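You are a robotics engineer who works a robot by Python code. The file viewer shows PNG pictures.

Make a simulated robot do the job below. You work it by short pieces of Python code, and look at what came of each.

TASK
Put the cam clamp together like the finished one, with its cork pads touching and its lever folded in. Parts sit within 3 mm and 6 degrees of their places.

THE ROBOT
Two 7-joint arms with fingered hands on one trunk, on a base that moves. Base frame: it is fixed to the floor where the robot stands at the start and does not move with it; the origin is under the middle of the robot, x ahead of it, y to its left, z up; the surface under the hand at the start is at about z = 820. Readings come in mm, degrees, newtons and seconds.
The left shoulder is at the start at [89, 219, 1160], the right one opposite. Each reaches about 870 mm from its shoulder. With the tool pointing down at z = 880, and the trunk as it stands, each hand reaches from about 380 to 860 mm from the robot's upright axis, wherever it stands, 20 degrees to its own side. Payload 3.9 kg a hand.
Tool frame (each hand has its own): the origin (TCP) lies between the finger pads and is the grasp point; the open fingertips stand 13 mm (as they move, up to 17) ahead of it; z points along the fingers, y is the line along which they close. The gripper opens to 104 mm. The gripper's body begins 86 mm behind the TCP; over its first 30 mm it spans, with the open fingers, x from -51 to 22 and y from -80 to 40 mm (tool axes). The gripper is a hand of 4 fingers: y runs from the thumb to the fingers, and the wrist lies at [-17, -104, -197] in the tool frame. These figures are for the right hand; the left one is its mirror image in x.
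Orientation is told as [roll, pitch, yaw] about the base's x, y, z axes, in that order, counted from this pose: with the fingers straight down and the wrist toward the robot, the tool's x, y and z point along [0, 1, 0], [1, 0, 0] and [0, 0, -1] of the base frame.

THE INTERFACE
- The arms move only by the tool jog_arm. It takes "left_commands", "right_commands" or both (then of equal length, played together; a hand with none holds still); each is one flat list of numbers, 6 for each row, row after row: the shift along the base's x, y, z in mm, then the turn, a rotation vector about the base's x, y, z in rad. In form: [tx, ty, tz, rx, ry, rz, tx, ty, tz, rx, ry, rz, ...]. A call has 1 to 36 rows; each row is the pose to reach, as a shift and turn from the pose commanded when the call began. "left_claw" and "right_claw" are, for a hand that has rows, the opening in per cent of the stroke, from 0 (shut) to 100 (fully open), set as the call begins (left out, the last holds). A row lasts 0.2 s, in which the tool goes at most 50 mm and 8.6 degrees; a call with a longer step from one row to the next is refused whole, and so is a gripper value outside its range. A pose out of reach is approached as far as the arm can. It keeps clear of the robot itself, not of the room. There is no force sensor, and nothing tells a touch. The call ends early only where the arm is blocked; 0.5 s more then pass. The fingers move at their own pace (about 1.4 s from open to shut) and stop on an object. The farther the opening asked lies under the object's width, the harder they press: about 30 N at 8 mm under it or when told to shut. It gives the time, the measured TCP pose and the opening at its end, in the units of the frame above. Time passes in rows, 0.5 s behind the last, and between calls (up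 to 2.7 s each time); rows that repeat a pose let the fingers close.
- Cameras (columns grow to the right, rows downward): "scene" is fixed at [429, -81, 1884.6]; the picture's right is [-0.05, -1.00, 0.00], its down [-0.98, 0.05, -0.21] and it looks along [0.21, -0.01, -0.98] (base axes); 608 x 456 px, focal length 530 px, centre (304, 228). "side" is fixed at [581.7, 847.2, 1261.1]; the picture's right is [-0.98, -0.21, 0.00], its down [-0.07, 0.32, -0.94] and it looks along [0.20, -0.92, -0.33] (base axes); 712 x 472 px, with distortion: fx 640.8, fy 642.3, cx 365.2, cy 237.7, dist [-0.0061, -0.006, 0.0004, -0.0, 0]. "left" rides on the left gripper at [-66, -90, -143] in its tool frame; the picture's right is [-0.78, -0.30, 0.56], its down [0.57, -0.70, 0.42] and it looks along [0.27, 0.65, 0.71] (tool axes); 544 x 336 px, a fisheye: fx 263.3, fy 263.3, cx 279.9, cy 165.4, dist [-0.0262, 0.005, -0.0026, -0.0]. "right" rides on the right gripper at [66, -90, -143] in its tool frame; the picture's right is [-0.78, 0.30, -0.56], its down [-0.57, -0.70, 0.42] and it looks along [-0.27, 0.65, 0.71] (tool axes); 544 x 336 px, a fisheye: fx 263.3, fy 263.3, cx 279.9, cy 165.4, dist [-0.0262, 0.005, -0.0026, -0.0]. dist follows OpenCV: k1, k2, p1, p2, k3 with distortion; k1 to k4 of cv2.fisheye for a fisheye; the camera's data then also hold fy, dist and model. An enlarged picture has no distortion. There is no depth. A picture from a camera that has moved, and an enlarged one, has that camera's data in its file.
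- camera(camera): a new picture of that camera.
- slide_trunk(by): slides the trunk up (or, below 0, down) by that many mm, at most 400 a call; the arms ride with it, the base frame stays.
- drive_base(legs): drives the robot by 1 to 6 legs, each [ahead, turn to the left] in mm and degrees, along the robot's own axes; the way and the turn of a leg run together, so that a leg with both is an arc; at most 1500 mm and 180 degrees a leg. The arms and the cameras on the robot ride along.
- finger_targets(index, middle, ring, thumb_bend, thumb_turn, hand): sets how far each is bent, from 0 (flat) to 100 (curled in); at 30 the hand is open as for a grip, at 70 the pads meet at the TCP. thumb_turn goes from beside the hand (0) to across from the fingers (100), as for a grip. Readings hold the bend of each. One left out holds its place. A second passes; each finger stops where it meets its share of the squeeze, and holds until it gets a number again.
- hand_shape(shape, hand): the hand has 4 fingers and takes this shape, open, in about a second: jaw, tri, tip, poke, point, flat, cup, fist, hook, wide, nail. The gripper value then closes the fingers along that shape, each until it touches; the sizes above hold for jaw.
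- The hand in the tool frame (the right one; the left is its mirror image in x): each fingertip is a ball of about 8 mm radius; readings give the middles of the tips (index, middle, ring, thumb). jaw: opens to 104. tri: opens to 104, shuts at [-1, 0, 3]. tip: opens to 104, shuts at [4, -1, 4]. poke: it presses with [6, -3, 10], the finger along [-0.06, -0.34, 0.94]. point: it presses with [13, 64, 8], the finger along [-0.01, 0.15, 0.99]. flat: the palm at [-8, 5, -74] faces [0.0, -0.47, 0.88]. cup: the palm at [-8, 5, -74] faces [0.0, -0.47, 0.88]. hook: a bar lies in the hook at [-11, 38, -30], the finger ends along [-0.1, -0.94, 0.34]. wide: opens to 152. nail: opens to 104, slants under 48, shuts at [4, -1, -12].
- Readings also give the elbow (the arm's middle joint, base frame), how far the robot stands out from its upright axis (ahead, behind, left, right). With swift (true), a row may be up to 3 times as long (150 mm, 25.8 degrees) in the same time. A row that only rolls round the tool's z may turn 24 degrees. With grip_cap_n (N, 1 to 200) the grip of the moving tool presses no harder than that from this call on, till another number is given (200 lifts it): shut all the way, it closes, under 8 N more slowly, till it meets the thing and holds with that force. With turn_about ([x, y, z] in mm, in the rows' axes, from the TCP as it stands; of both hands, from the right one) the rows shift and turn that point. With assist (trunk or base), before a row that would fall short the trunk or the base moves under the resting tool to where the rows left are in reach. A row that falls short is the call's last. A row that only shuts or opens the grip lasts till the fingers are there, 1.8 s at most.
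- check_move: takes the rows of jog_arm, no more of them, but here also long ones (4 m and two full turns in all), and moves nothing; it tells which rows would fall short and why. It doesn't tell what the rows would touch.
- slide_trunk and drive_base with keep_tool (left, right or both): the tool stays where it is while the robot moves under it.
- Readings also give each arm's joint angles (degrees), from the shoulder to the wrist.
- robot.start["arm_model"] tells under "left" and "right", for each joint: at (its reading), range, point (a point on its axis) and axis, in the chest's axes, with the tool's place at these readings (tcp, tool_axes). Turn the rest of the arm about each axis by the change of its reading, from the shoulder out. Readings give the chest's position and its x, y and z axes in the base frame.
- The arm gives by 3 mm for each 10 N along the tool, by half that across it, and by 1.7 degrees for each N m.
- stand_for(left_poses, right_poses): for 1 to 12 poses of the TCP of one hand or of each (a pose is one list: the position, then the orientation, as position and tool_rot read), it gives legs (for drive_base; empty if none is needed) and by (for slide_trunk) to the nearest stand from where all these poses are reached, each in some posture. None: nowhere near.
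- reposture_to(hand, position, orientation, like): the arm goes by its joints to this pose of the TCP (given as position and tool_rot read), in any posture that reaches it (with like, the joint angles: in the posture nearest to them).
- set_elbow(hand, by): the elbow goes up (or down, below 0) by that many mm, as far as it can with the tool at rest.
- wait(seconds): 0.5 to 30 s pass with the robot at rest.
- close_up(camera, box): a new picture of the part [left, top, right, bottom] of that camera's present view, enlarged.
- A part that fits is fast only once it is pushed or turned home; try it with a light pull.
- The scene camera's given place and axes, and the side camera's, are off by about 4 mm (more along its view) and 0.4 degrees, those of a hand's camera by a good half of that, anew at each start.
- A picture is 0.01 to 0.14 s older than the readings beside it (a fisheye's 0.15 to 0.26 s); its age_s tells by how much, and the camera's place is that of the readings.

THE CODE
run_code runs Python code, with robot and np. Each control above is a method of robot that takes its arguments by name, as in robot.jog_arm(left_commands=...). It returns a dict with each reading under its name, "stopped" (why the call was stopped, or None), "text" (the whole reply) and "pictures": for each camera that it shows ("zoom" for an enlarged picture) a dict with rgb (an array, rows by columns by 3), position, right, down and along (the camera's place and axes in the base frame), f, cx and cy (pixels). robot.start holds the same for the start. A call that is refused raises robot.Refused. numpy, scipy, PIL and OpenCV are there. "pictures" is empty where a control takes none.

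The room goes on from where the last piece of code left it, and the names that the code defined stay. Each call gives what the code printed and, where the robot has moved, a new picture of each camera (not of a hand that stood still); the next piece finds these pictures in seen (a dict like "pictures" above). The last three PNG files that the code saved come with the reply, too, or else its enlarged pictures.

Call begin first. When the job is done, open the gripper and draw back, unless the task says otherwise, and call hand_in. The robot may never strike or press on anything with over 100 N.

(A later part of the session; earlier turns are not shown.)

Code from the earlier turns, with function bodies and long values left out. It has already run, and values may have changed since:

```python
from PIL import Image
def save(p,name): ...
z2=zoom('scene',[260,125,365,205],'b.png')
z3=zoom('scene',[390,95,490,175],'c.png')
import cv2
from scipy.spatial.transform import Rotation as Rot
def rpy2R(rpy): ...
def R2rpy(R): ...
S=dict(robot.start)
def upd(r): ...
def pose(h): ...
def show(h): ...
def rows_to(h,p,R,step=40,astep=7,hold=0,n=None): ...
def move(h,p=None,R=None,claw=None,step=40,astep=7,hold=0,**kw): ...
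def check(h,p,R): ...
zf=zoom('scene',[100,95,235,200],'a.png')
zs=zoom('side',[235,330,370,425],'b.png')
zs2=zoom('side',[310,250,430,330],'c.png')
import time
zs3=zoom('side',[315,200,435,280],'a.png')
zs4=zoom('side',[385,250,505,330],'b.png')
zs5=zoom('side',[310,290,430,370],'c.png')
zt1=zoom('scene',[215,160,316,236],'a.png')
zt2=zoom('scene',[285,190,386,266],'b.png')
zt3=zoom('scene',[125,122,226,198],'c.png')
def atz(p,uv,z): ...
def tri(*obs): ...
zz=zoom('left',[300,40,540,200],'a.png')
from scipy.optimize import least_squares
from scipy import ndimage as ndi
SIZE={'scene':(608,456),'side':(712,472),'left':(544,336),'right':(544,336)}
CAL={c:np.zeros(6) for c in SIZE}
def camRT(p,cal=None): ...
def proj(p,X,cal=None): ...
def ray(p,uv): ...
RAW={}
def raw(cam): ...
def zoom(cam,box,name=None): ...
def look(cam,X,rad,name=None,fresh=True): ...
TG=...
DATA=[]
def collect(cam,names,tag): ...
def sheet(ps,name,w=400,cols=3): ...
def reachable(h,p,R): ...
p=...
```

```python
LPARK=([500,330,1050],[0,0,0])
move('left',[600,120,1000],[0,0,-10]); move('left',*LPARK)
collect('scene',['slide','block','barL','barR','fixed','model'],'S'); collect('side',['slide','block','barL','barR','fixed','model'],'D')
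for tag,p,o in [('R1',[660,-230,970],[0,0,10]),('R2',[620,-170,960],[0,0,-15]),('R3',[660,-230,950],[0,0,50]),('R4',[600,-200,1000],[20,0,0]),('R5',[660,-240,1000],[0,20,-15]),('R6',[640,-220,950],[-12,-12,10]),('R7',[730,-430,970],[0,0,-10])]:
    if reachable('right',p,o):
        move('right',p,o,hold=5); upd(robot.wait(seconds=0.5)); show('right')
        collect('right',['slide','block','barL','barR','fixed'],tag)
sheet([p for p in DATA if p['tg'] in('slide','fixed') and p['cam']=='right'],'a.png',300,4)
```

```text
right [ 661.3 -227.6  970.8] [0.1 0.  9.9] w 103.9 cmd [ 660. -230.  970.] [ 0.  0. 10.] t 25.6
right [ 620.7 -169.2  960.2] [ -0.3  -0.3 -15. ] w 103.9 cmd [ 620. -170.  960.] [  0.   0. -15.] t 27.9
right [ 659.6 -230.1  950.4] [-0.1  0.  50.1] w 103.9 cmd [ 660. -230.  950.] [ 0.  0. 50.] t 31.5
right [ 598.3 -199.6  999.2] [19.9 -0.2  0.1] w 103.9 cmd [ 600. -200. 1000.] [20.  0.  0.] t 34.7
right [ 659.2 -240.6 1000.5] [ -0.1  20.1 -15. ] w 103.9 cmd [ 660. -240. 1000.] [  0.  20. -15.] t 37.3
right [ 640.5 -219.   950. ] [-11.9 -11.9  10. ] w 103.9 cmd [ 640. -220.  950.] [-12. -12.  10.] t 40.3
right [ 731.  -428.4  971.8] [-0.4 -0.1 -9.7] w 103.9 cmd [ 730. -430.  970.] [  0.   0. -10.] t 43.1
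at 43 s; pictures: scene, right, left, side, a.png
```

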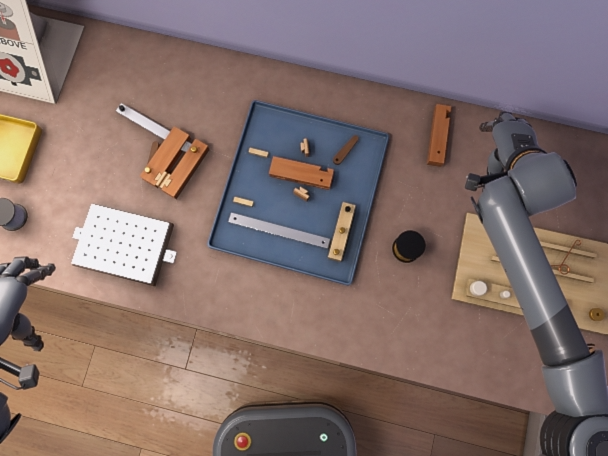

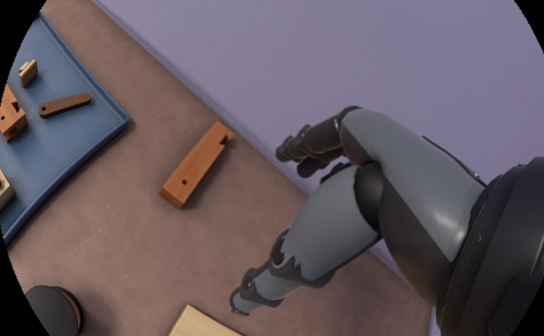

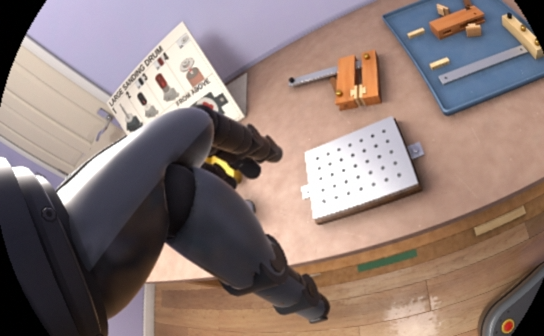

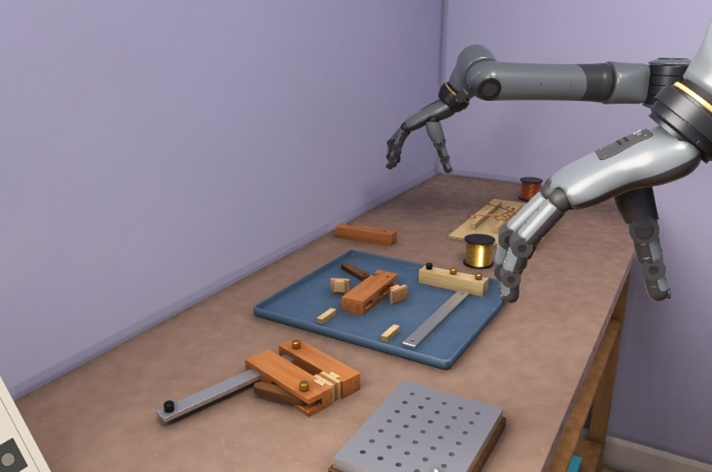

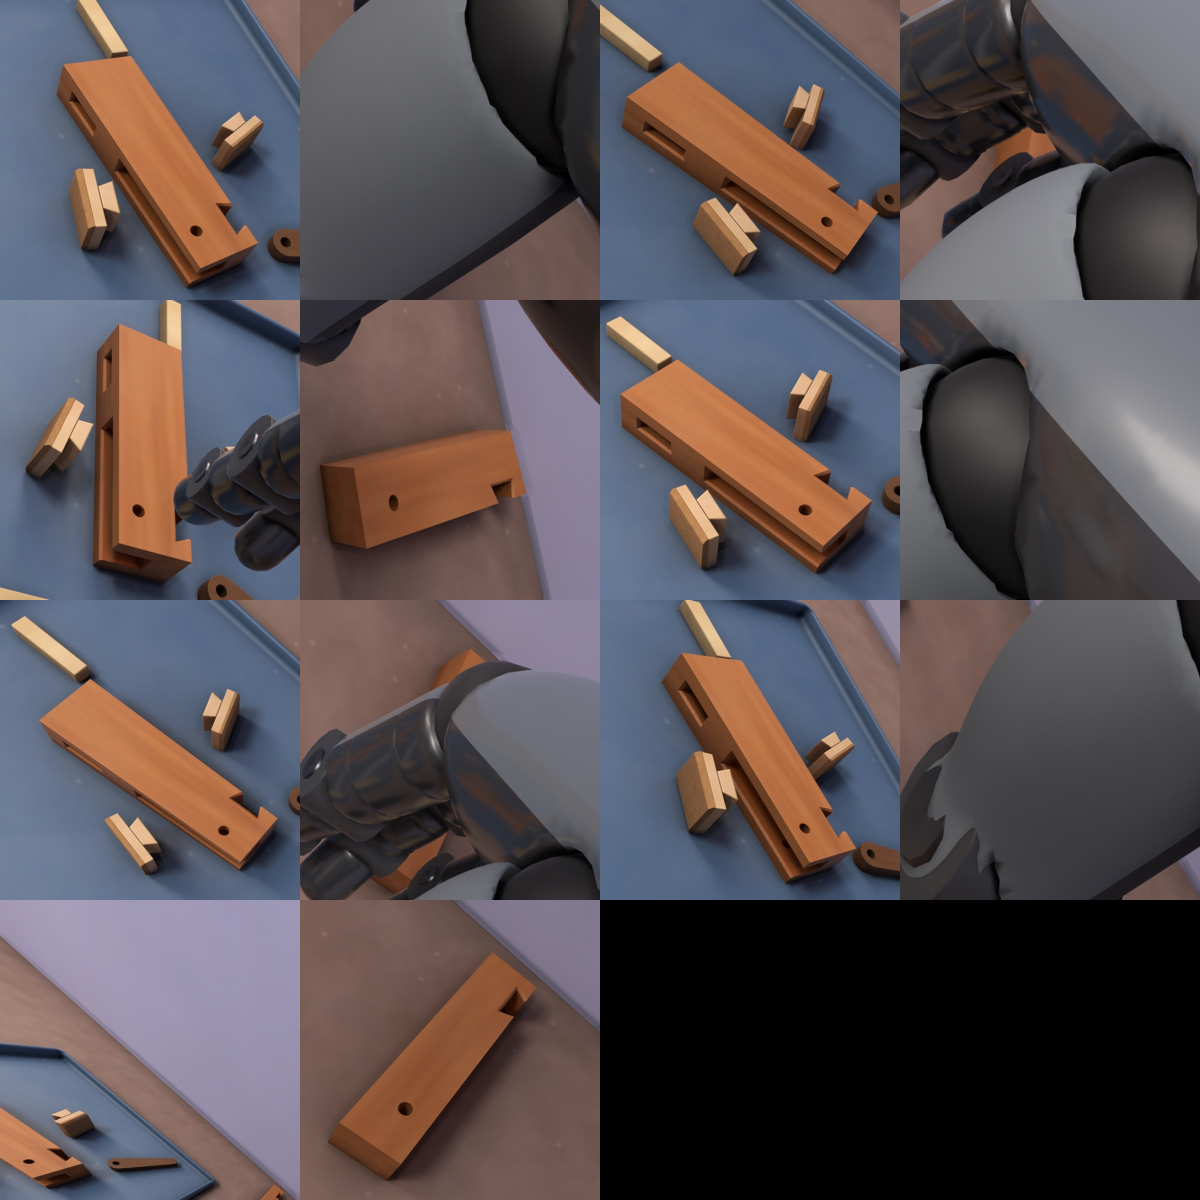

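```python
RPARK=([480,-430,1050],[0,0,0]); move('right',*RPARK)
EX,EY,EZ=np.eye(3)
def seg(a,b,ns,n=None,step=4.):
    a=np.array(a,float);b=np.array(b,float);L=np.linalg.norm(b-a)
    if n is None: n=max(2,int(round(L/step)))
    t=(np.arange(n)+0.5)/n
    if len(ns)==1: ns=ns*2
    return [(a+(b-a)*s,(b-a)/L,np.array(ns[0],float),np.array(ns[1],float)) for s in t]
def circ(c,r,n=16,nz=EZ,a0=0,a1=360):
    return [(np.array(c,float)+r*np.array([np.cos(t),np.sin(t),0]),np.array([-np.sin(t),np.cos(t),0]),nz,nz) for t in np.radians(a0+(a1-a0)*(np.arange(n)+.5)/n)]
def boxe(x0,x1,y0,y1,z0,z1,nx,ny,nzz,bottom=True):
    e=[]
    for z,nz in ([(z1,EZ),(z0,-EZ)] if bottom else [(z1,EZ)]):
        e+=seg((x0,y0,z),(x1,y0,z),[nz,-EY],nx)+seg((x0,y1,z),(x1,y1,z),[nz,EY],nx)+seg((x0,y0,z),(x0,y1,z),[nz,-EX],ny)+seg((x1,y0,z),(x1,y1,z),[nz,EX],ny)
    if nzz:
        for x,nx_ in[(x0,-EX),(x1,EX)]:
            for y,ny_ in[(y0,-EY),(y1,EY)]: e+=seg((x,y,z0),(x,y,z1),[nx_,ny_],nzz)
    return e
def pack(e): return [np.array([x[i] for x in e]) for i in range(4)]
def m_slide(d):
    L,W,H,hx,hy,hr=d
    e=seg((0,0,H),(L*.74,0,H),[EZ,EY],20)+seg((0,-W,H),(L,-W,H),[EZ,-EY],26)+seg((0,0,H),(0,-W,H),[EZ,-EX],10)+seg((L,0,H),(L,-W,H),[EZ,EX],10)
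    e+=seg((0,0,0),(L,0,0),[-EZ,EY],13)+seg((0,-W,0),(L,-W,0),[-EZ,-EY],13)+seg((0,0,0),(0,-W,0),[-EZ,-EX],6)+seg((L,0,0),(L,-W,0),[-EZ,EX],6)
    e+=seg((0,0,0),(0,0,H),[-EX,EY],6)+seg((0,-W,0),(0,-W,H),[-EX,-EY],6)+seg((L,0,0),(L,0,H),[EX,EY],6)
    return pack(e+circ((hx,hy,H),hr))
def m_fixed(d):
    L,W,H,hx,hy,hr=d
    e=seg((0,0,H),(L*.74,0,H),[EZ,-EY],20)+seg((0,W,H),(L,W,H),[EZ,EY],26)+seg((0,0,H),(0,W,H),[EZ,-EX],10)+seg((L,0,H),(L,W,H),[EZ,EX],10)
    e+=seg((0,0,0),(L,0,0),[-EZ,-EY],13)+seg((0,W,0),(L,W,0),[-EZ,EY],13)+seg((0,0,0),(0,W,0),[-EZ,-EX],6)+seg((L,0,0),(L,W,0),[-EZ,EX],6)
    e+=seg((0,0,0),(0,0,H),[-EX,-EY],6)+seg((0,W,0),(0,W,H),[-EX,EY],6)+seg((L,0,0),(L,0,H),[EX,-EY],6)+seg((L,W,0),(L,W,H),[EX,EY],6)
    return pack(e+circ((hx,hy,H),hr))
def m_block(d):
    L,W,H=d; return pack(boxe(-L/2,L/2,-W/2,W/2,0,H,22,8,6))
def m_bar(d):
    hx,W,hr,H=d[0],d[1],d[2],6.
    e=seg((-100,-W/2,H),(100,-W/2,H),[EZ,-EY],40)+seg((-100,W/2,H),(100,W/2,H),[EZ,EY],40)
    return pack(e+circ((hx,0,H),hr)+circ((-hx,0,H),hr))
def T(q):
    q=np.array(q,float)
    return (Rot.from_euler('z',q[3],degrees=True).as_matrix() if len(q)==4 else Rot.from_euler('xyz',[q[4],q[5],q[3]],degrees=True).as_matrix()),q[:3]
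def world(m,q):
    R,t=T(q); return [m[0]@R.T+t,m[1]@R.T,m[2]@R.T,m[3]@R.T]
def prep(p):
    if 'g' not in p:
        im=np.sqrt(p['rgb'].astype(np.float32)/255.)*255
        p['g']=[np.stack([ndi.gaussian_filter(im[...,c],1.0,order=o) for c in range(3)],-1) for o in[(0,1),(1,0)]]
    return p['g']
def gradn(p,uv,n):
    gx,gy=prep(p); sh=uv.shape[:-1]; mp=uv.reshape(-1,2)
    f=lambda g:np.stack([ndi.map_coordinates(g[...,c],[mp[:,1]-0.5,mp[:,0]-0.5],order=1,mode='constant') for c in range(3)],-1).reshape(sh+(3,))
    return np.linalg.norm(f(gx)*n[...,0:1]+f(gy)*n[...,1:2],axis=-1)
def vis(p,w):
    M,o=camRT(p); v=o-w[0]; v/=np.linalg.norm(v,axis=1)[:,None]
    uv=proj(p,w[0]); t=proj(p,w[0]+w[1]*0.1)-uv; t/=np.linalg.norm(t,axis=1)[:,None]+1e-9
    H,W=p['rgb'].shape[:2]
    ok=(((v*w[2]).sum(1)>0.03)|((v*w[3]).sum(1)>0.03))&(uv[:,0]>3)&(uv[:,0]<W-3)&(uv[:,1]>3)&(uv[:,1]<H-3)&((-v@M[:,2])>0)
    return ok,uv,np.stack([-t[:,1],t[:,0]],1)
def shift_search(p,w,rng=24):
    ok,uv,n=vis(p,w); uv=uv[ok];n=n[ok]
    if len(uv)<8: return np.zeros(2)
    g=np.stack(np.meshgrid(np.arange(-rng,rng+1,1.5),np.arange(-rng,rng+1,1.5)),-1).reshape(-1,2)
    s=np.minimum(gradn(p,uv[None]+g[:,None],np.broadcast_to(n,(len(g),)+n.shape)),10).sum(1)
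    return g[s.argmax()]
def match(p,w,rng=5,sh=(0,0),thr=2.0):
    ok,uv,n=vis(p,w); idx=np.where(ok)[0]
    if len(idx)==0: return idx,np.zeros((0,2)),np.zeros((0,2))
    uv=uv[idx]+sh;n=n[idx]; s=np.arange(-rng,rng+.01,.25)
    g=gradn(p,uv[:,None]+n[:,None]*s[None,:,None],np.broadcast_to(n[:,None],(len(n),len(s),2)))
    pk=np.zeros_like(g,bool); pk[:,1:-1]=(g[:,1:-1]>=g[:,:-2])&(g[:,1:-1]>g[:,2:])
    sc_=np.where(pk,np.minimum(g,12)*np.exp(-0.5*(s/(0.7*rng))**2),0); k=sc_.argmax(1); ii=np.arange(len(k))
    good=(g[ii,k]>thr)&pk[ii,k]
    ww=np.maximum(g-0.7*g[ii,k][:,None],0)*(np.abs(s[None]-s[k][:,None])<=1.25); sk=(ww*s).sum(1)/(ww.sum(1)+1e-9)
    return idx[good],(uv+n*sk[:,None])[good],n[good]
def overlay(p,ws,pts=None,col=(0,255,0)):
    im=p['rgb'].copy()
    for w in ws:
        ok,uv,n=vis(p,w)
        for u in uv[ok]: cv2.circle(im,(int(round((u[0]-.5)*16)),int(round((u[1]-.5)*16))),16,col,-1,cv2.LINE_AA,4)
    if pts is not None:
        for u in proj(p,np.atleast_2d(pts)): cv2.drawMarker(im,(int(round(u[0]-.5)),int(round(u[1]-.5))),(255,0,255),cv2.MARKER_CROSS,11,1)
    return im
MOD={'slide':m_slide,'fixed':m_fixed,'block':m_block,'bar':m_bar}
Q={'slide':np.array([804,-36.3,821.3,-105.7]),'fixed':np.array([774.4,-388.6,815.7,-12.9]),'block':np.array([641.4,-167.6,820.6,-18.]),'bar':np.array([652.4,-41.4,821.2,72.1])}
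D={'slide':np.array([127.5,37.4,24,108.3,-27.3,3.1]),'fixed':np.array([128,30.5,24,21.8,13.7,3.1]),'block':np.array([116,25.5,24.]),'bar':np.array([93.4,19.5,3.3])}
use=[p for p in DATA if p['f']>450 and p['tg']!='model' and not(p['tg']=='fixed' and p['tag'] in('R1','R2','R4','R5','R6'))]
for p in use:
    p['pt']='bar' if p['tg'].startswith('bar') else p['tg']
    p['sh']=shift_search(p,world(MOD[p['pt']](D[p['pt']]),Q[p['pt']]),30)
print([(p['tag'],p['tg'],tuple(p['sh'])) for p in use])
```

```text
[('L1', 'slide', (np.float64(9.0), np.float64(10.5))), ('L1', 'block', (np.float64(19.5), np.float64(-4.5))), ('L1', 'barL', (np.float64(18.0), np.float64(30.0))), ('L1', 'barR', (np.float64(27.0), np.float64(27.0))), ('L1', 'fixed', (np.float64(21.0), np.float64(-21.0))), ('L2', 'slide', (np.float64(10.5), np.float64(13.5))), ('L2', 'block', (np.float64(15.0), np.float64(10.5))), ('L2', 'barL', (np.float64(-9.0), np.float64(12.0))), ('L2', 'barR', (np.float64(10.5), np.float64(12.0))), ('L3', 'slide', (np.float64(10.5), np.float64(-4.5))), ('L3', 'block', (np.float64(12.0), np.float64(-10.5))), ('L3', 'barL', (np.float64(21.0), np.float64(30.0))), ('L3', 'barR', (np.float64(30.0), np.float64(7.5))), ('L3', 'fixed', (np.float64(13.5), np.float64(-22.5))), ('L4', 'slide', (np.float64(1.5), np.float64(19.5))), ('L4', 'block', (np.float64(30.0), np.float64(25.5))), ('L4', 'barL', (np.float64(-3.0), np.float64(30.0))), ('L4', 'barR', (np.float64(27.0), np.float64(25.5))), ('L4', 'fixed', (np.float64(28.5), np.float64(-1.5))), ('L5', 'slide', (np.float64(22.5), np.float64(12.0))), ('L5', 'block', (np.float64(30.0), np.float64(30.0))), ('L5', 'barL', (np.float64(10.5), np.float64(13.5))), ('L5', 'barR', (np.float64(9.0), np.float64(30.0))), ('L6', 'slide', (np.float64(3.0), np.float64(7.5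))), ('L6', 'barL', (np.float64(24.0), np.float64(28.5))), ('L6', 'barR', (np.float64(30.0), np.float64(10.5))), ('S', 'slide', (np.float64(0.0), np.float64(7.5))), ('S', 'block', (np.float64(1.5), np.float64(10.5))), ('S', 'barL', (np.float64(3.0), np.float64(16.5))), ('S', 'barR', (np.float64(1.5), np.float64(19.5))), ('S', 'fixed', (np.float64(0.0), np.float64(10.5))), ('D', 'slide', (np.float64(-7.5), np.float64(-3.0))), ('D', 'block', (np.float64(-12.0), np.float64(-3.0))), ('D', 'barL', (np.float64(-13.5), np.float64(-4.5))), ('D', 'barR', (np.float64(-18.0), np.float64(-3.0))), ('D', 'fixed', (np.float64(-9.0), np.float64(-3.0))), ('R1', 'slide', (np.float64(-21.0), np.float64(9.0))), ('R1', 'block', (np.float64(-16.5), np.float64(10.5))), ('R1', 'barL', (np.float64(-30.0), np.float64(16.5))), ('R1', 'barR', (np.float64(-30.0), np.float64(28.5))), ('R2', 'slide', (np.float64(-18.0), np.float64(10.5))), ('R2', 'block', (np.float64(-25.5), np.float64(30.0))), ('R2', 'barL', (np.float64(-28.5), np.float64(27.0))), ('R2', 'barR', (np.float64(-30.0), np.float64(30.0))), ('R3', 'slide', (np.float64(-18.0), np.float64(-13.5))), ('R3', 'block', (np.float64(-16.5), np.float64(-7.5))), ('R3', 'barL', (np.float64(-30.0), np.float64(-28.5))), ('R3', 'barR', (np.float64(-25.5), np.float64(-30.0))), ('R3', 'fixed', (np.float64(-15.0), np.float64(-3.0))), ('R4', 'slide', (np.float64(-25.5), np.float64(15.0))), ('R4', 'block', (np.float64(-18.0), np.float64(16.5))), ('R4', 'barL', (np.float64(-30.0), np.float64(28.5))), ('R4', 'barR', (np.float64(-22.5), np.float64(1.5))), ('R5', 'slide', (np.float64(-16.5), np.float64(16.5))), ('R5', 'block', (np.float64(-15.0), np.float64(19.5))), ('R5', 'barL', (np.float64(-28.5), np.float64(25.5))), ('R5', 'barR', (np.float64(-25.5), np.float64(27.0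))), ('R6', 'slide', (np.float64(-16.5), np.float64(-1.5))), ('R6', 'block', (np.float64(0.0), np.float64(-3.0))), ('R6', 'barL', (np.float64(-30.0), np.float64(-9.0))), ('R6', 'barR', (np.float64(-30.0), np.float64(16.5))), ('R7', 'fixed', (np.float64(-28.5), np.float64(1.5)))]
at 46 s; pictures: scene, right, side
```

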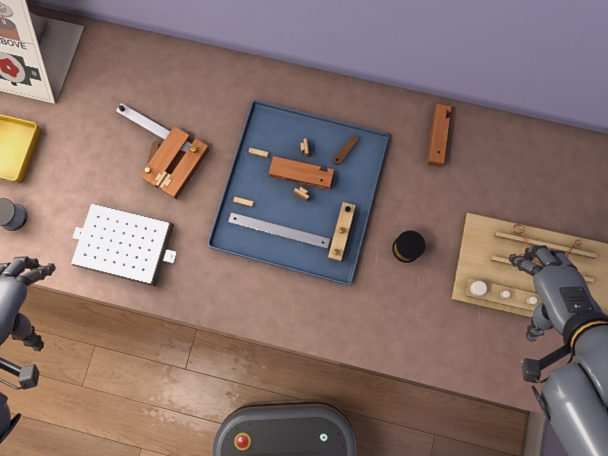

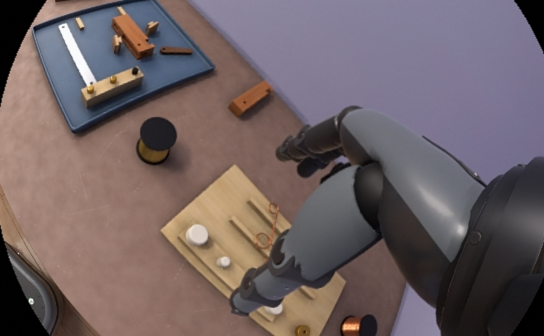

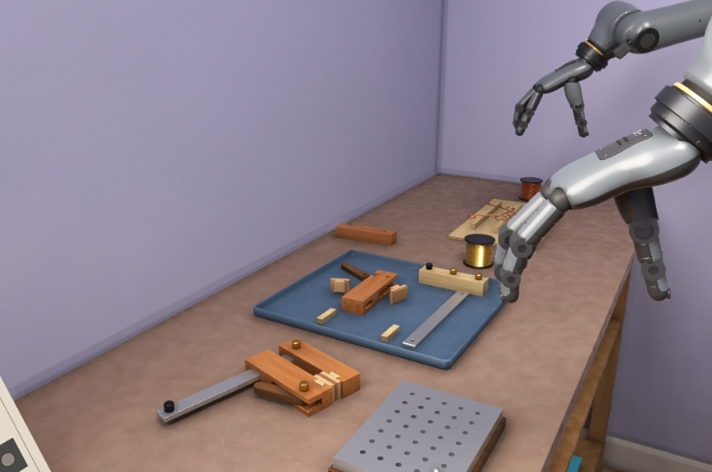

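```python
PN={}  # per-pose noise
def bundle(ims,rng,useshift,dims=True,noise=True):
    parts=sorted({p['pt'] for p in ims}); cams=list(SIZE); tags=sorted({p['tag'] for p in ims if p['cam'] in('left','right')})
    obs=[]
    for p in ims:
        w=world(MOD[p['pt']](D[p['pt']]),Q[p['pt']])
        old=CAL[p['cam']].copy(); CAL[p['cam']]=old+PN.get(p['tag'],0)
        sh=shift_search(p,w,useshift) if useshift else (0,0)
        obs.append(match(p,w,rng,sh)); CAL[p['cam']]=old
    x0=np.concatenate([Q[k] for k in parts]+[D[k] for k in parts]+[CAL[c] for c in cams]+[PN.get(t,np.zeros(6)) for t in tags])
    def un(x):
        i=0;q={};d={};c={};n={}
        for k in parts: q[k]=x[i:i+4];i+=4
        for k in parts: d[k]=x[i:i+len(D[k])];i+=len(D[k])
        for k in cams: c[k]=x[i:i+6];i+=6
        for k in tags: n[k]=x[i:i+6];i+=6
        return q,d,c,n
    cache={}
    def mod(k,d):
        key=(k,tuple(d))
        if key not in cache: cache[key]=MOD[k](d)[0]
        return cache[key]
    def f(x,sep=False):
        q,d,c,n=un(x); W={}
        for k in parts:
            R,t=T(q[k]); W[k]=mod(k,d[k])@R.T+t
        res=[]
        for p,(idx,uv,nn) in zip(ims,obs):
            r=((proj(p,W[p['pt']][idx],c[p['cam']]+n.get(p['tag'],0))-uv)*nn).sum(1); res.append(r)
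        if sep: return res
        res=[np.sign(r)*np.sqrt(np.log1p((r/0.8)**2))*0.7 for r in res]
        for k in cams:
            s=np.r_[4,4,7,[.007]*3] if k in('scene','side') else np.r_[2.3,2.3,3,[.004]*3]
            res.append(c[k]/s)
        for k in tags: res.append(n[k]/np.r_[[.35]*3,[.0012]*3])
        for k in parts: res.append((d[k]-D[k])/(1. if dims else .01))
        return np.concatenate(res)
    s=least_squares(f,x0,x_scale='jac',max_nfev=25)
    q,d,c,n=un(s.x); Q.update(q);D.update(d);CAL.update(c);PN.update(n)
    rs=f(s.x,True)
    print('med',np.median(np.abs(np.concatenate(rs))),[(p['tag']+p['tg'],round(float(np.median(np.abs(r))),1)) for p,r in zip(ims,rs) if len(r) and np.median(np.abs(r))>0.7])
t0=time.time()
sl=[p for p in use if p['tg']=='slide']
bundle(sl,5,30); bundle(sl,4,8)
print(Q['slide'],D['slide'],time.time()-t0)
dq=Q['slide'][:3]-np.array([804,-36.3,821.3])
for k in('fixed','block','bar'): Q[k][:3]+=dq
print(CAL)
```

```text
med 0.08991549864104553 []
med 0.08233966271725365 []
[ 797.83  -33.76  824.79 -105.89] [127.22  37.74  23.88 108.13 -27.69   3.1 ] 8.611061811447144
{'scene': array([ 0.21, -0.73, -0.79, -0.  , -0.  , -0.  ]), 'side': array([ 2.57, -0.5 , -5.85,  0.  ,  0.01, -0.  ]), 'left': array([ 0.94, -1.41,  7.16,  0.  , -0.  , -0.  ]), 'right': array([ 1.25, -1.68, -0.51, -0.  , -0.  , -0.  ])}
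at 46 s; pictures: none, as the robot has not moved
```

```python
bundle(use,6,18); bundle(use,5,6); bundle(use,3,0)
for k in Q: print(k,Q[k],D[k])
for c in CAL: print(c,CAL[c][:3],np.degrees(CAL[c][3:]))
for t in PN: print(t,PN[t][:3],np.degrees(PN[t][3:]))
sel=[p for p in use if p['tag'] in('S','D','R2')][:12]
sheet([overlay(p,[world(MOD[k](D[k]),Q[k]) for k in Q]) for p in sel],'a.png',360,4)
```

```text
med 0.14126046917316942 []
med 0.13944359029483183 []
med 0.1394419002545419 []
slide [ 797.82  -34.1   824.4  -105.91] [126.82  37.62  23.82 107.83 -27.61   3.1 ]
fixed [ 766.51 -382.43  820.04  -12.64] [126.69  29.99  23.92  21.98  13.     3.11]
block [ 635.07 -164.88  824.61  -18.07] [115.68  25.91  23.28]
bar [646.2  -38.85 824.21  71.92] [92.83 19.81  3.36]
scene [ 6.14 -1.76  2.37] [-0.23 -0.46 -0.06]
side [ 3.29 -1.41 -4.51] [-0.03  0.27 -0.1 ]
left [ 2.2  -1.58  8.21] [ 0.07 -0.16 -0.02]
right [ 1.12 -1.09  1.37] [ 0.05 -0.06 -0.02]
L1 [-0.19  0.52  0.04] [0.08 0.03 0.07]
L2 [0.12 0.08 0.02] [ 0.01  0.02 -0.01]
L3 [0.1  0.1  0.01] [-0.02 -0.03 -0.03]
L4 [ 0.43 -0.27 -0.23] [-0.07 -0.04  0.02]
L5 [ 0.15 -0.32  0.21] [ 0.03  0.   -0.07]
L6 [-0.55 -0.15  0.06] [-0.03  0.01  0.01]
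R1 [-0.35 -0.37  0.11] [ 0.09 -0.07 -0.03]
R2 [ 0.52  0.23 -0.52] [-0.04  0.07  0.02]
R3 [-0.32  0.22  0.11] [-0.07 -0.03  0.04]
R4 [ 0.28 -0.64  0.87] [0.05 0.03 0.04]
R5 [-0.64 -0.47  0.03] [ 0.04 -0.04  0.02]
R6 [ 0.15  0.49 -0.55] [-0.   -0.03 -0.02]
R7 [ 0.38  0.51 -0.04] [-0.07  0.06 -0.08]
at 46 s; pictures: a.png
```

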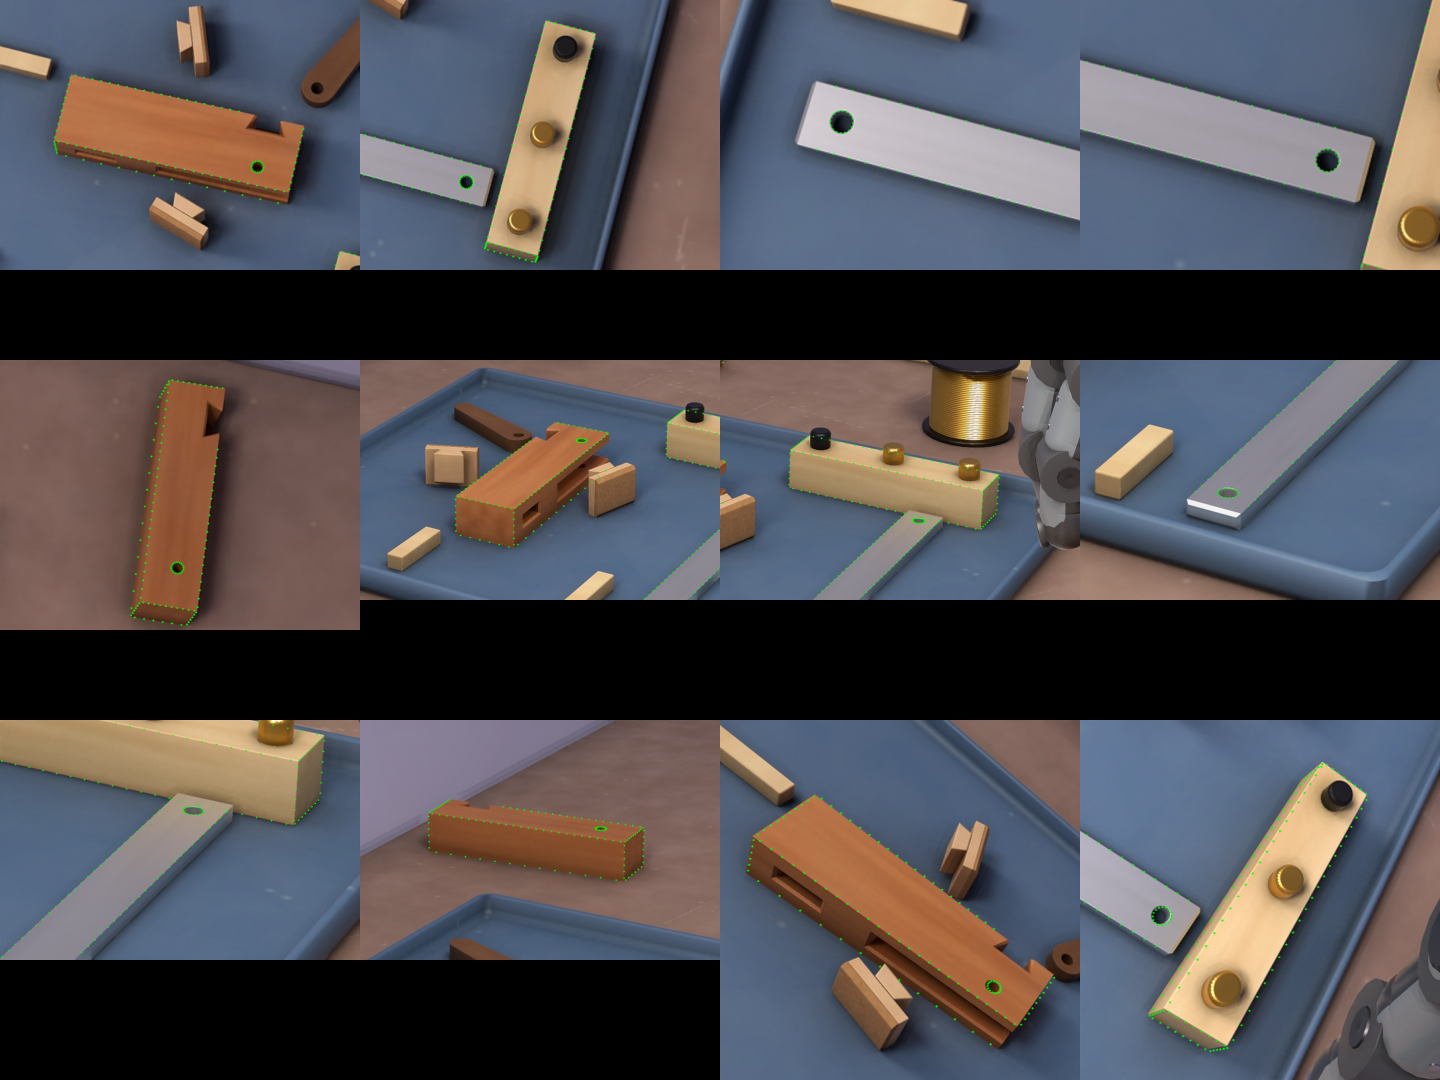

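```python
def pcal(p): return CAL[p['cam']]+PN.get(p.get('tag'),0)
def ortho(p,o,ax,ay,xr,yr,s=8,grid=5,lab=10):
    xs=np.arange(xr[0],xr[1],1/s)+.5/s; ys=np.arange(yr[1],yr[0],-1/s)-.5/s
    X=np.array(o,float)+xs[None,:,None]*np.array(ax,float)+ys[:,None,None]*np.array(ay,float)
    uv=(proj(p,X,pcal(p))-0.5).astype(np.float32)
    im=cv2.remap(p['rgb'],uv[...,0],uv[...,1],cv2.INTER_CUBIC)
    if grid:
        for x in np.arange(np.ceil(xr[0]/grid)*grid,xr[1],grid):
            u=int((x-xr[0])*s)
            for y in np.arange(np.ceil(yr[0]/grid)*grid,yr[1],grid):
                v=int((yr[1]-y)*s); cv2.drawMarker(im,(u,v),(0,255,0),cv2.MARKER_CROSS,5 if (x%lab==0 and y%lab==0) else 2,1)
            if x%lab==0: cv2.putText(im,'%g'%x,(u-8,12),0,0.4,(255,255,0),1)
        for y in np.arange(np.ceil(yr[0]/lab)*lab,yr[1],lab): cv2.putText(im,'%g'%y,(1,int((yr[1]-y)*s)+4),0,0.4,(255,255,0),1)
    return im
def stack(ims,name,axis=0):
    m=max(i.shape[1-axis] for i in ims)
    ims=[np.pad(i,[(0,m-i.shape[0] if axis==1 else 4),(0,m-i.shape[1] if axis==0 else 4),(0,0)]) for i in ims]
    Image.fromarray(np.concatenate(ims,axis)).save(name)
G=lambda tag,tg:[p for p in DATA if p['tag']==tag and p['tg']==tg][0]
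R_,t_=T(Q['slide'])
a=ortho(G('L4','slide'),t_+R_@[0,-37.6,0],R_[:,0],EZ,(-5,135),(-3,28))
b=ortho(G('L5','slide'),t_+[0,0,23.8],R_[:,0],R_[:,1],(-5,135),(-42,6))
R_,t_=T(Q['fixed'])
c=ortho(G('R7','fixed'),t_+[0,0,23.9],R_[:,0],R_[:,1],(-5,135),(-5,35))
stack([a,b,c],'a.png')
pl=look('scene',[815,-180,830],45); pa=look('scene',[817,-100,840],25); pb=look('scene',[716,-97,840],25)
stack([ortho(pl,[0,0,833.3],EX,EY,(770,860),(-225,-145),6),ortho(pa,[0,0,848.2],EX,EY,(795,845),(-120,-75),8),ortho(pb,[0,0,848.2],EX,EY,(690,740),(-120,-70),8)],'b.png',1)
# model
pm=G('S','model'); a1=atz(zt3,(427,100),844); a2=atz(zt3,(219,405),844); print(a1,a2)
Q['mfix']=np.r_[a1[:2],820,np.degrees(np.arctan2(*(a2-a1)[1::-1]))]
R_,t_=T(Q['mfix'])
stack([ortho(zt3,t_+[0,0,24],R_[:,0],R_[:,1],(-5,135),(-90,35),8)],'c.png')
```

```text
[845.98 124.89 844.  ] [740.11 196.26 844.  ]
at 46 s; pictures: a.png, b.png, c.png
```

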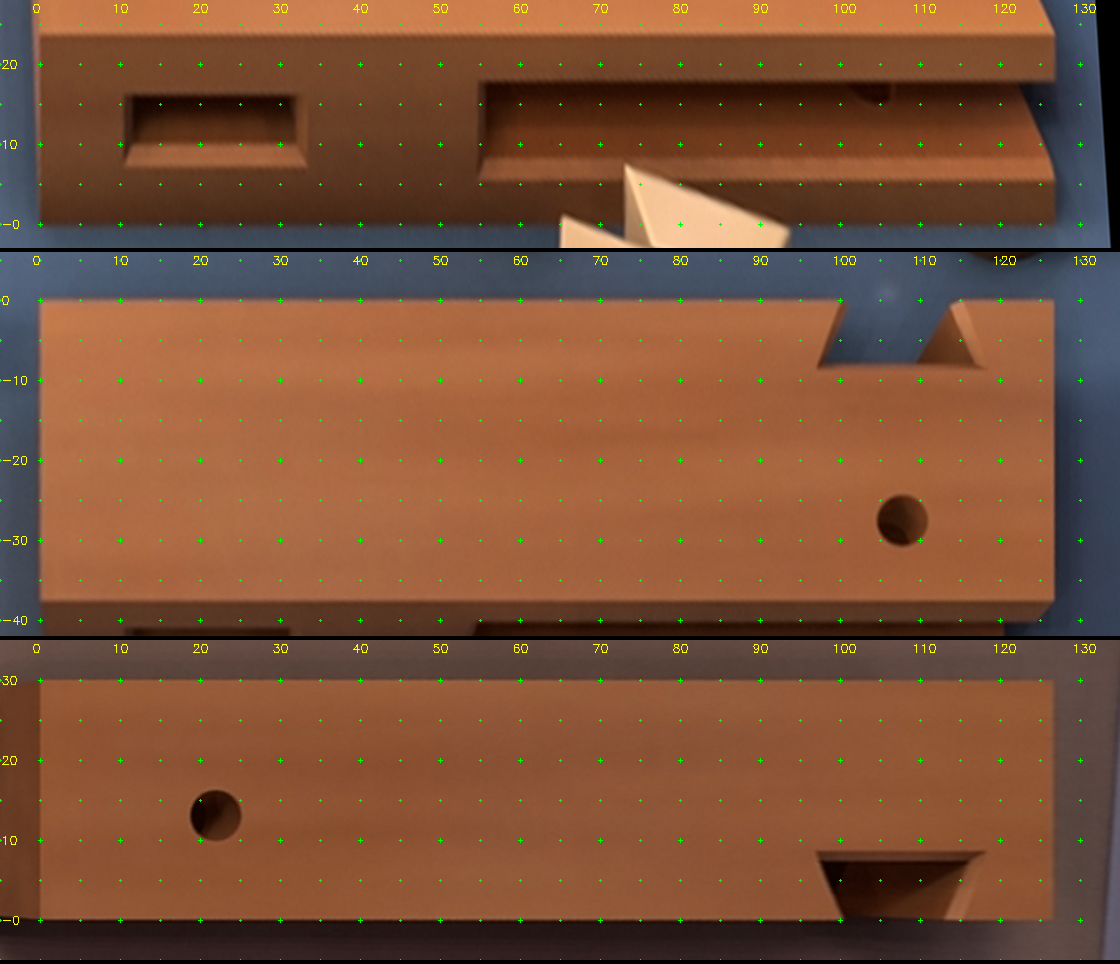

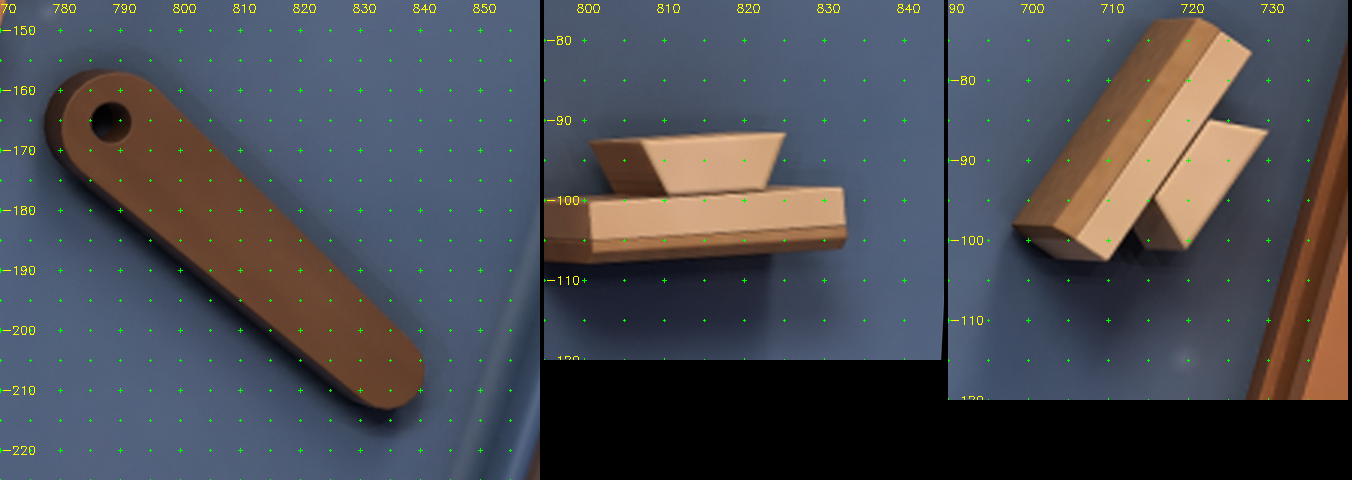

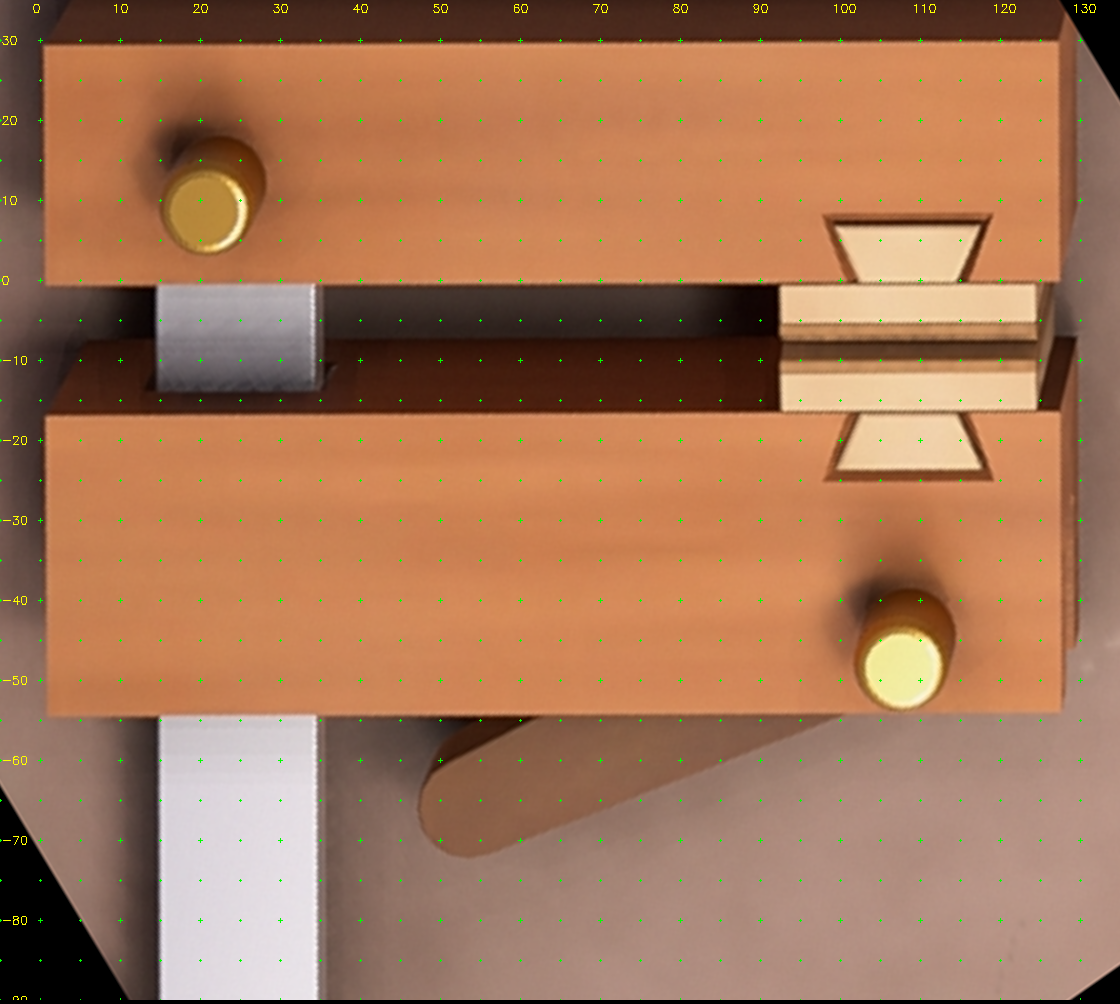

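```python
def grip(h,w,cap=None,n=1):
    a={h+'_commands':[0.]*6*n,h+'_claw':float(np.clip(w/104*100,0,100))}
    if cap is not None: a['grip_cap_n']=cap
    return upd(robot.jog_arm(**a))
def shape(h,s): return upd(robot.hand_shape(shape=s,hand=h))
def tips(h,pr=True):
    p,R=pose(h); t=np.array(S[h+'_fingertips'])
    return t@R.T+p
move('left',[560,250,960],[0,0,0])
ims=[]
for s in['jaw','tri','tip','nail']:
    shape('left',s)
    for w in [50,30,20,10,0]:
        grip('left',w,n=3); print(s,w,S['left_grip_width'],S['left_bend'],S['left_fingertips'])
        if w==20:
            ims.append(look('side',pose('left')[0]+[0,0,25],55)); ims.append(look('left',pose('left')[0]+[0,0,10],45))
sheet(ims,'a.png',360,4)
```

```text
jaw 50 50.1 [51.0, 51.0, 51.0, 51.0, 100.0] [[-10.6, 32.8, 3.9], [11.3, 33.0, 5.4], [31.2, 33.7, -0.6], [-0.1, -34.0, 2.7]]
jaw 30 27.2 [59.0, 58.0, 58.0, 60.0, 100.0] [[-9.2, 23.4, 4.4], [11.2, 22.7, 3.7], [31.0, 23.1, -0.2], [0.1, -23.6, 3.0]]
jaw 20 18.4 [64.0, 63.0, 62.0, 63.0, 100.0] [[-8.4, 17.5, 4.7], [11.1, 17.3, 3.4], [31.0, 17.4, -0.7], [-0.2, -15.1, 2.3]]
jaw 10 9.7 [67.0, 66.0, 66.0, 67.0, 100.0] [[-8.2, 11.7, 3.7], [10.2, 13.0, 3.5], [31.1, 12.5, -0.4], [-0.5, -11.1, 3.4]]
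jaw 0 0.1 [70.0, 71.0, 71.0, 72.0, 100.0] [[-6.6, 4.8, 4.3], [10.9, 4.2, 3.3], [29.9, 4.7, 1.0], [0.9, 0.2, 0.9]]
tri 50 48.3 [51.0, 51.0, 95.0, 51.0, 100.0] [[-10.8, 33.3, 3.8], [11.0, 33.1, 4.4], [29.6, -7.1, -53.8], [0.4, -34.0, 2.4]]
tri 30 27.2 [59.0, 58.0, 95.0, 60.0, 100.0] [[-8.7, 22.3, 3.6], [11.4, 23.3, 3.4], [29.6, -7.1, -53.8], [0.6, -22.8, 3.0]]
tri 20 19.4 [62.0, 62.0, 95.0, 63.0, 100.0] [[-8.6, 17.4, 4.1], [11.5, 17.7, 3.7], [29.6, -7.1, -53.8], [0.3, -17.9, 3.0]]
tri 10 9.5 [66.0, 66.0, 95.0, 67.0, 100.0] [[-8.6, 12.7, 4.7], [10.8, 12.9, 3.1], [29.6, -7.1, -53.8], [-0.3, -14.0, 3.0]]
tri 0 0.0 [70.0, 72.0, 97.0, 70.0, 100.0] [[-6.6, 4.9, 4.4], [10.4, 3.5, 1.5], [29.6, -6.8, -58.1], [0.7, -0.6, 1.7]]
tip 50 49.4 [51.0, 93.0, 95.0, 52.0, 100.0] [[-10.4, 31.9, 4.1], [11.0, -3.3, -46.6], [30.7, -6.8, -53.4], [0.1, -32.7, 2.5]]
tip 30 30.8 [59.0, 93.0, 95.0, 58.0, 100.0] [[-9.0, 22.5, 3.7], [11.0, -3.3, -46.6], [30.7, -6.8, -53.4], [0.7, -23.0, 2.8]]
tip 20 22.8 [64.0, 93.0, 95.0, 62.0, 100.0] [[-7.9, 16.8, 3.8], [11.1, -4.1, -46.2], [30.7, -6.8, -53.4], [-0.3, -19.3, 2.8]]
tip 10 11.0 [67.0, 93.0, 95.0, 66.0, 100.0] [[-6.9, 11.6, 4.2], [11.1, -4.1, -46.2], [30.7, -6.8, -53.4], [-0.1, -13.5, 3.8]]
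tip 0 0.0 [76.0, 96.0, 99.0, 76.0, 100.0] [[-5.9, -13.5, -2.7], [10.8, -2.5, -49.9], [29.9, -7.0, -59.3], [5.5, 6.3, -2.6]]
nail 50 50.0 [59.0, 93.0, 95.0, 40.0, 100.0] [[-9.7, 32.2, -9.9], [11.3, -4.2, -46.1], [30.3, -7.5, -54.8], [-1.4, -32.6, -12.2]]
nail 30 29.9 [70.0, 93.0, 95.0, 50.0, 100.0] [[-8.8, 21.3, -11.9], [11.2, -2.9, -44.9], [30.3, -7.5, -54.8], [-1.3, -23.3, -12.6]]
nail 20 20.3 [72.0, 93.0, 95.0, 50.0, 100.0] [[-9.3, 15.6, -11.8], [10.2, -2.4, -46.0], [30.3, -7.5, -54.8], [-0.3, -18.5, -12.4]]
nail 10 9.5 [74.0, 93.0, 95.0, 50.0, 100.0] [[-8.0, 12.2, -12.2], [10.5, -4.1, -45.5], [30.3, -7.5, -54.8], [-1.4, -14.4, -12.6]]
nail 0 0.0 [79.0, 96.0, 99.0, 92.0, 100.0] [[-7.2, -4.2, -16.3], [11.1, -3.5, -50.8], [30.4, -7.2, -58.5], [2.6, 0.6, -17.4]]
at 80 s; pictures: scene, left, side, a.png
```

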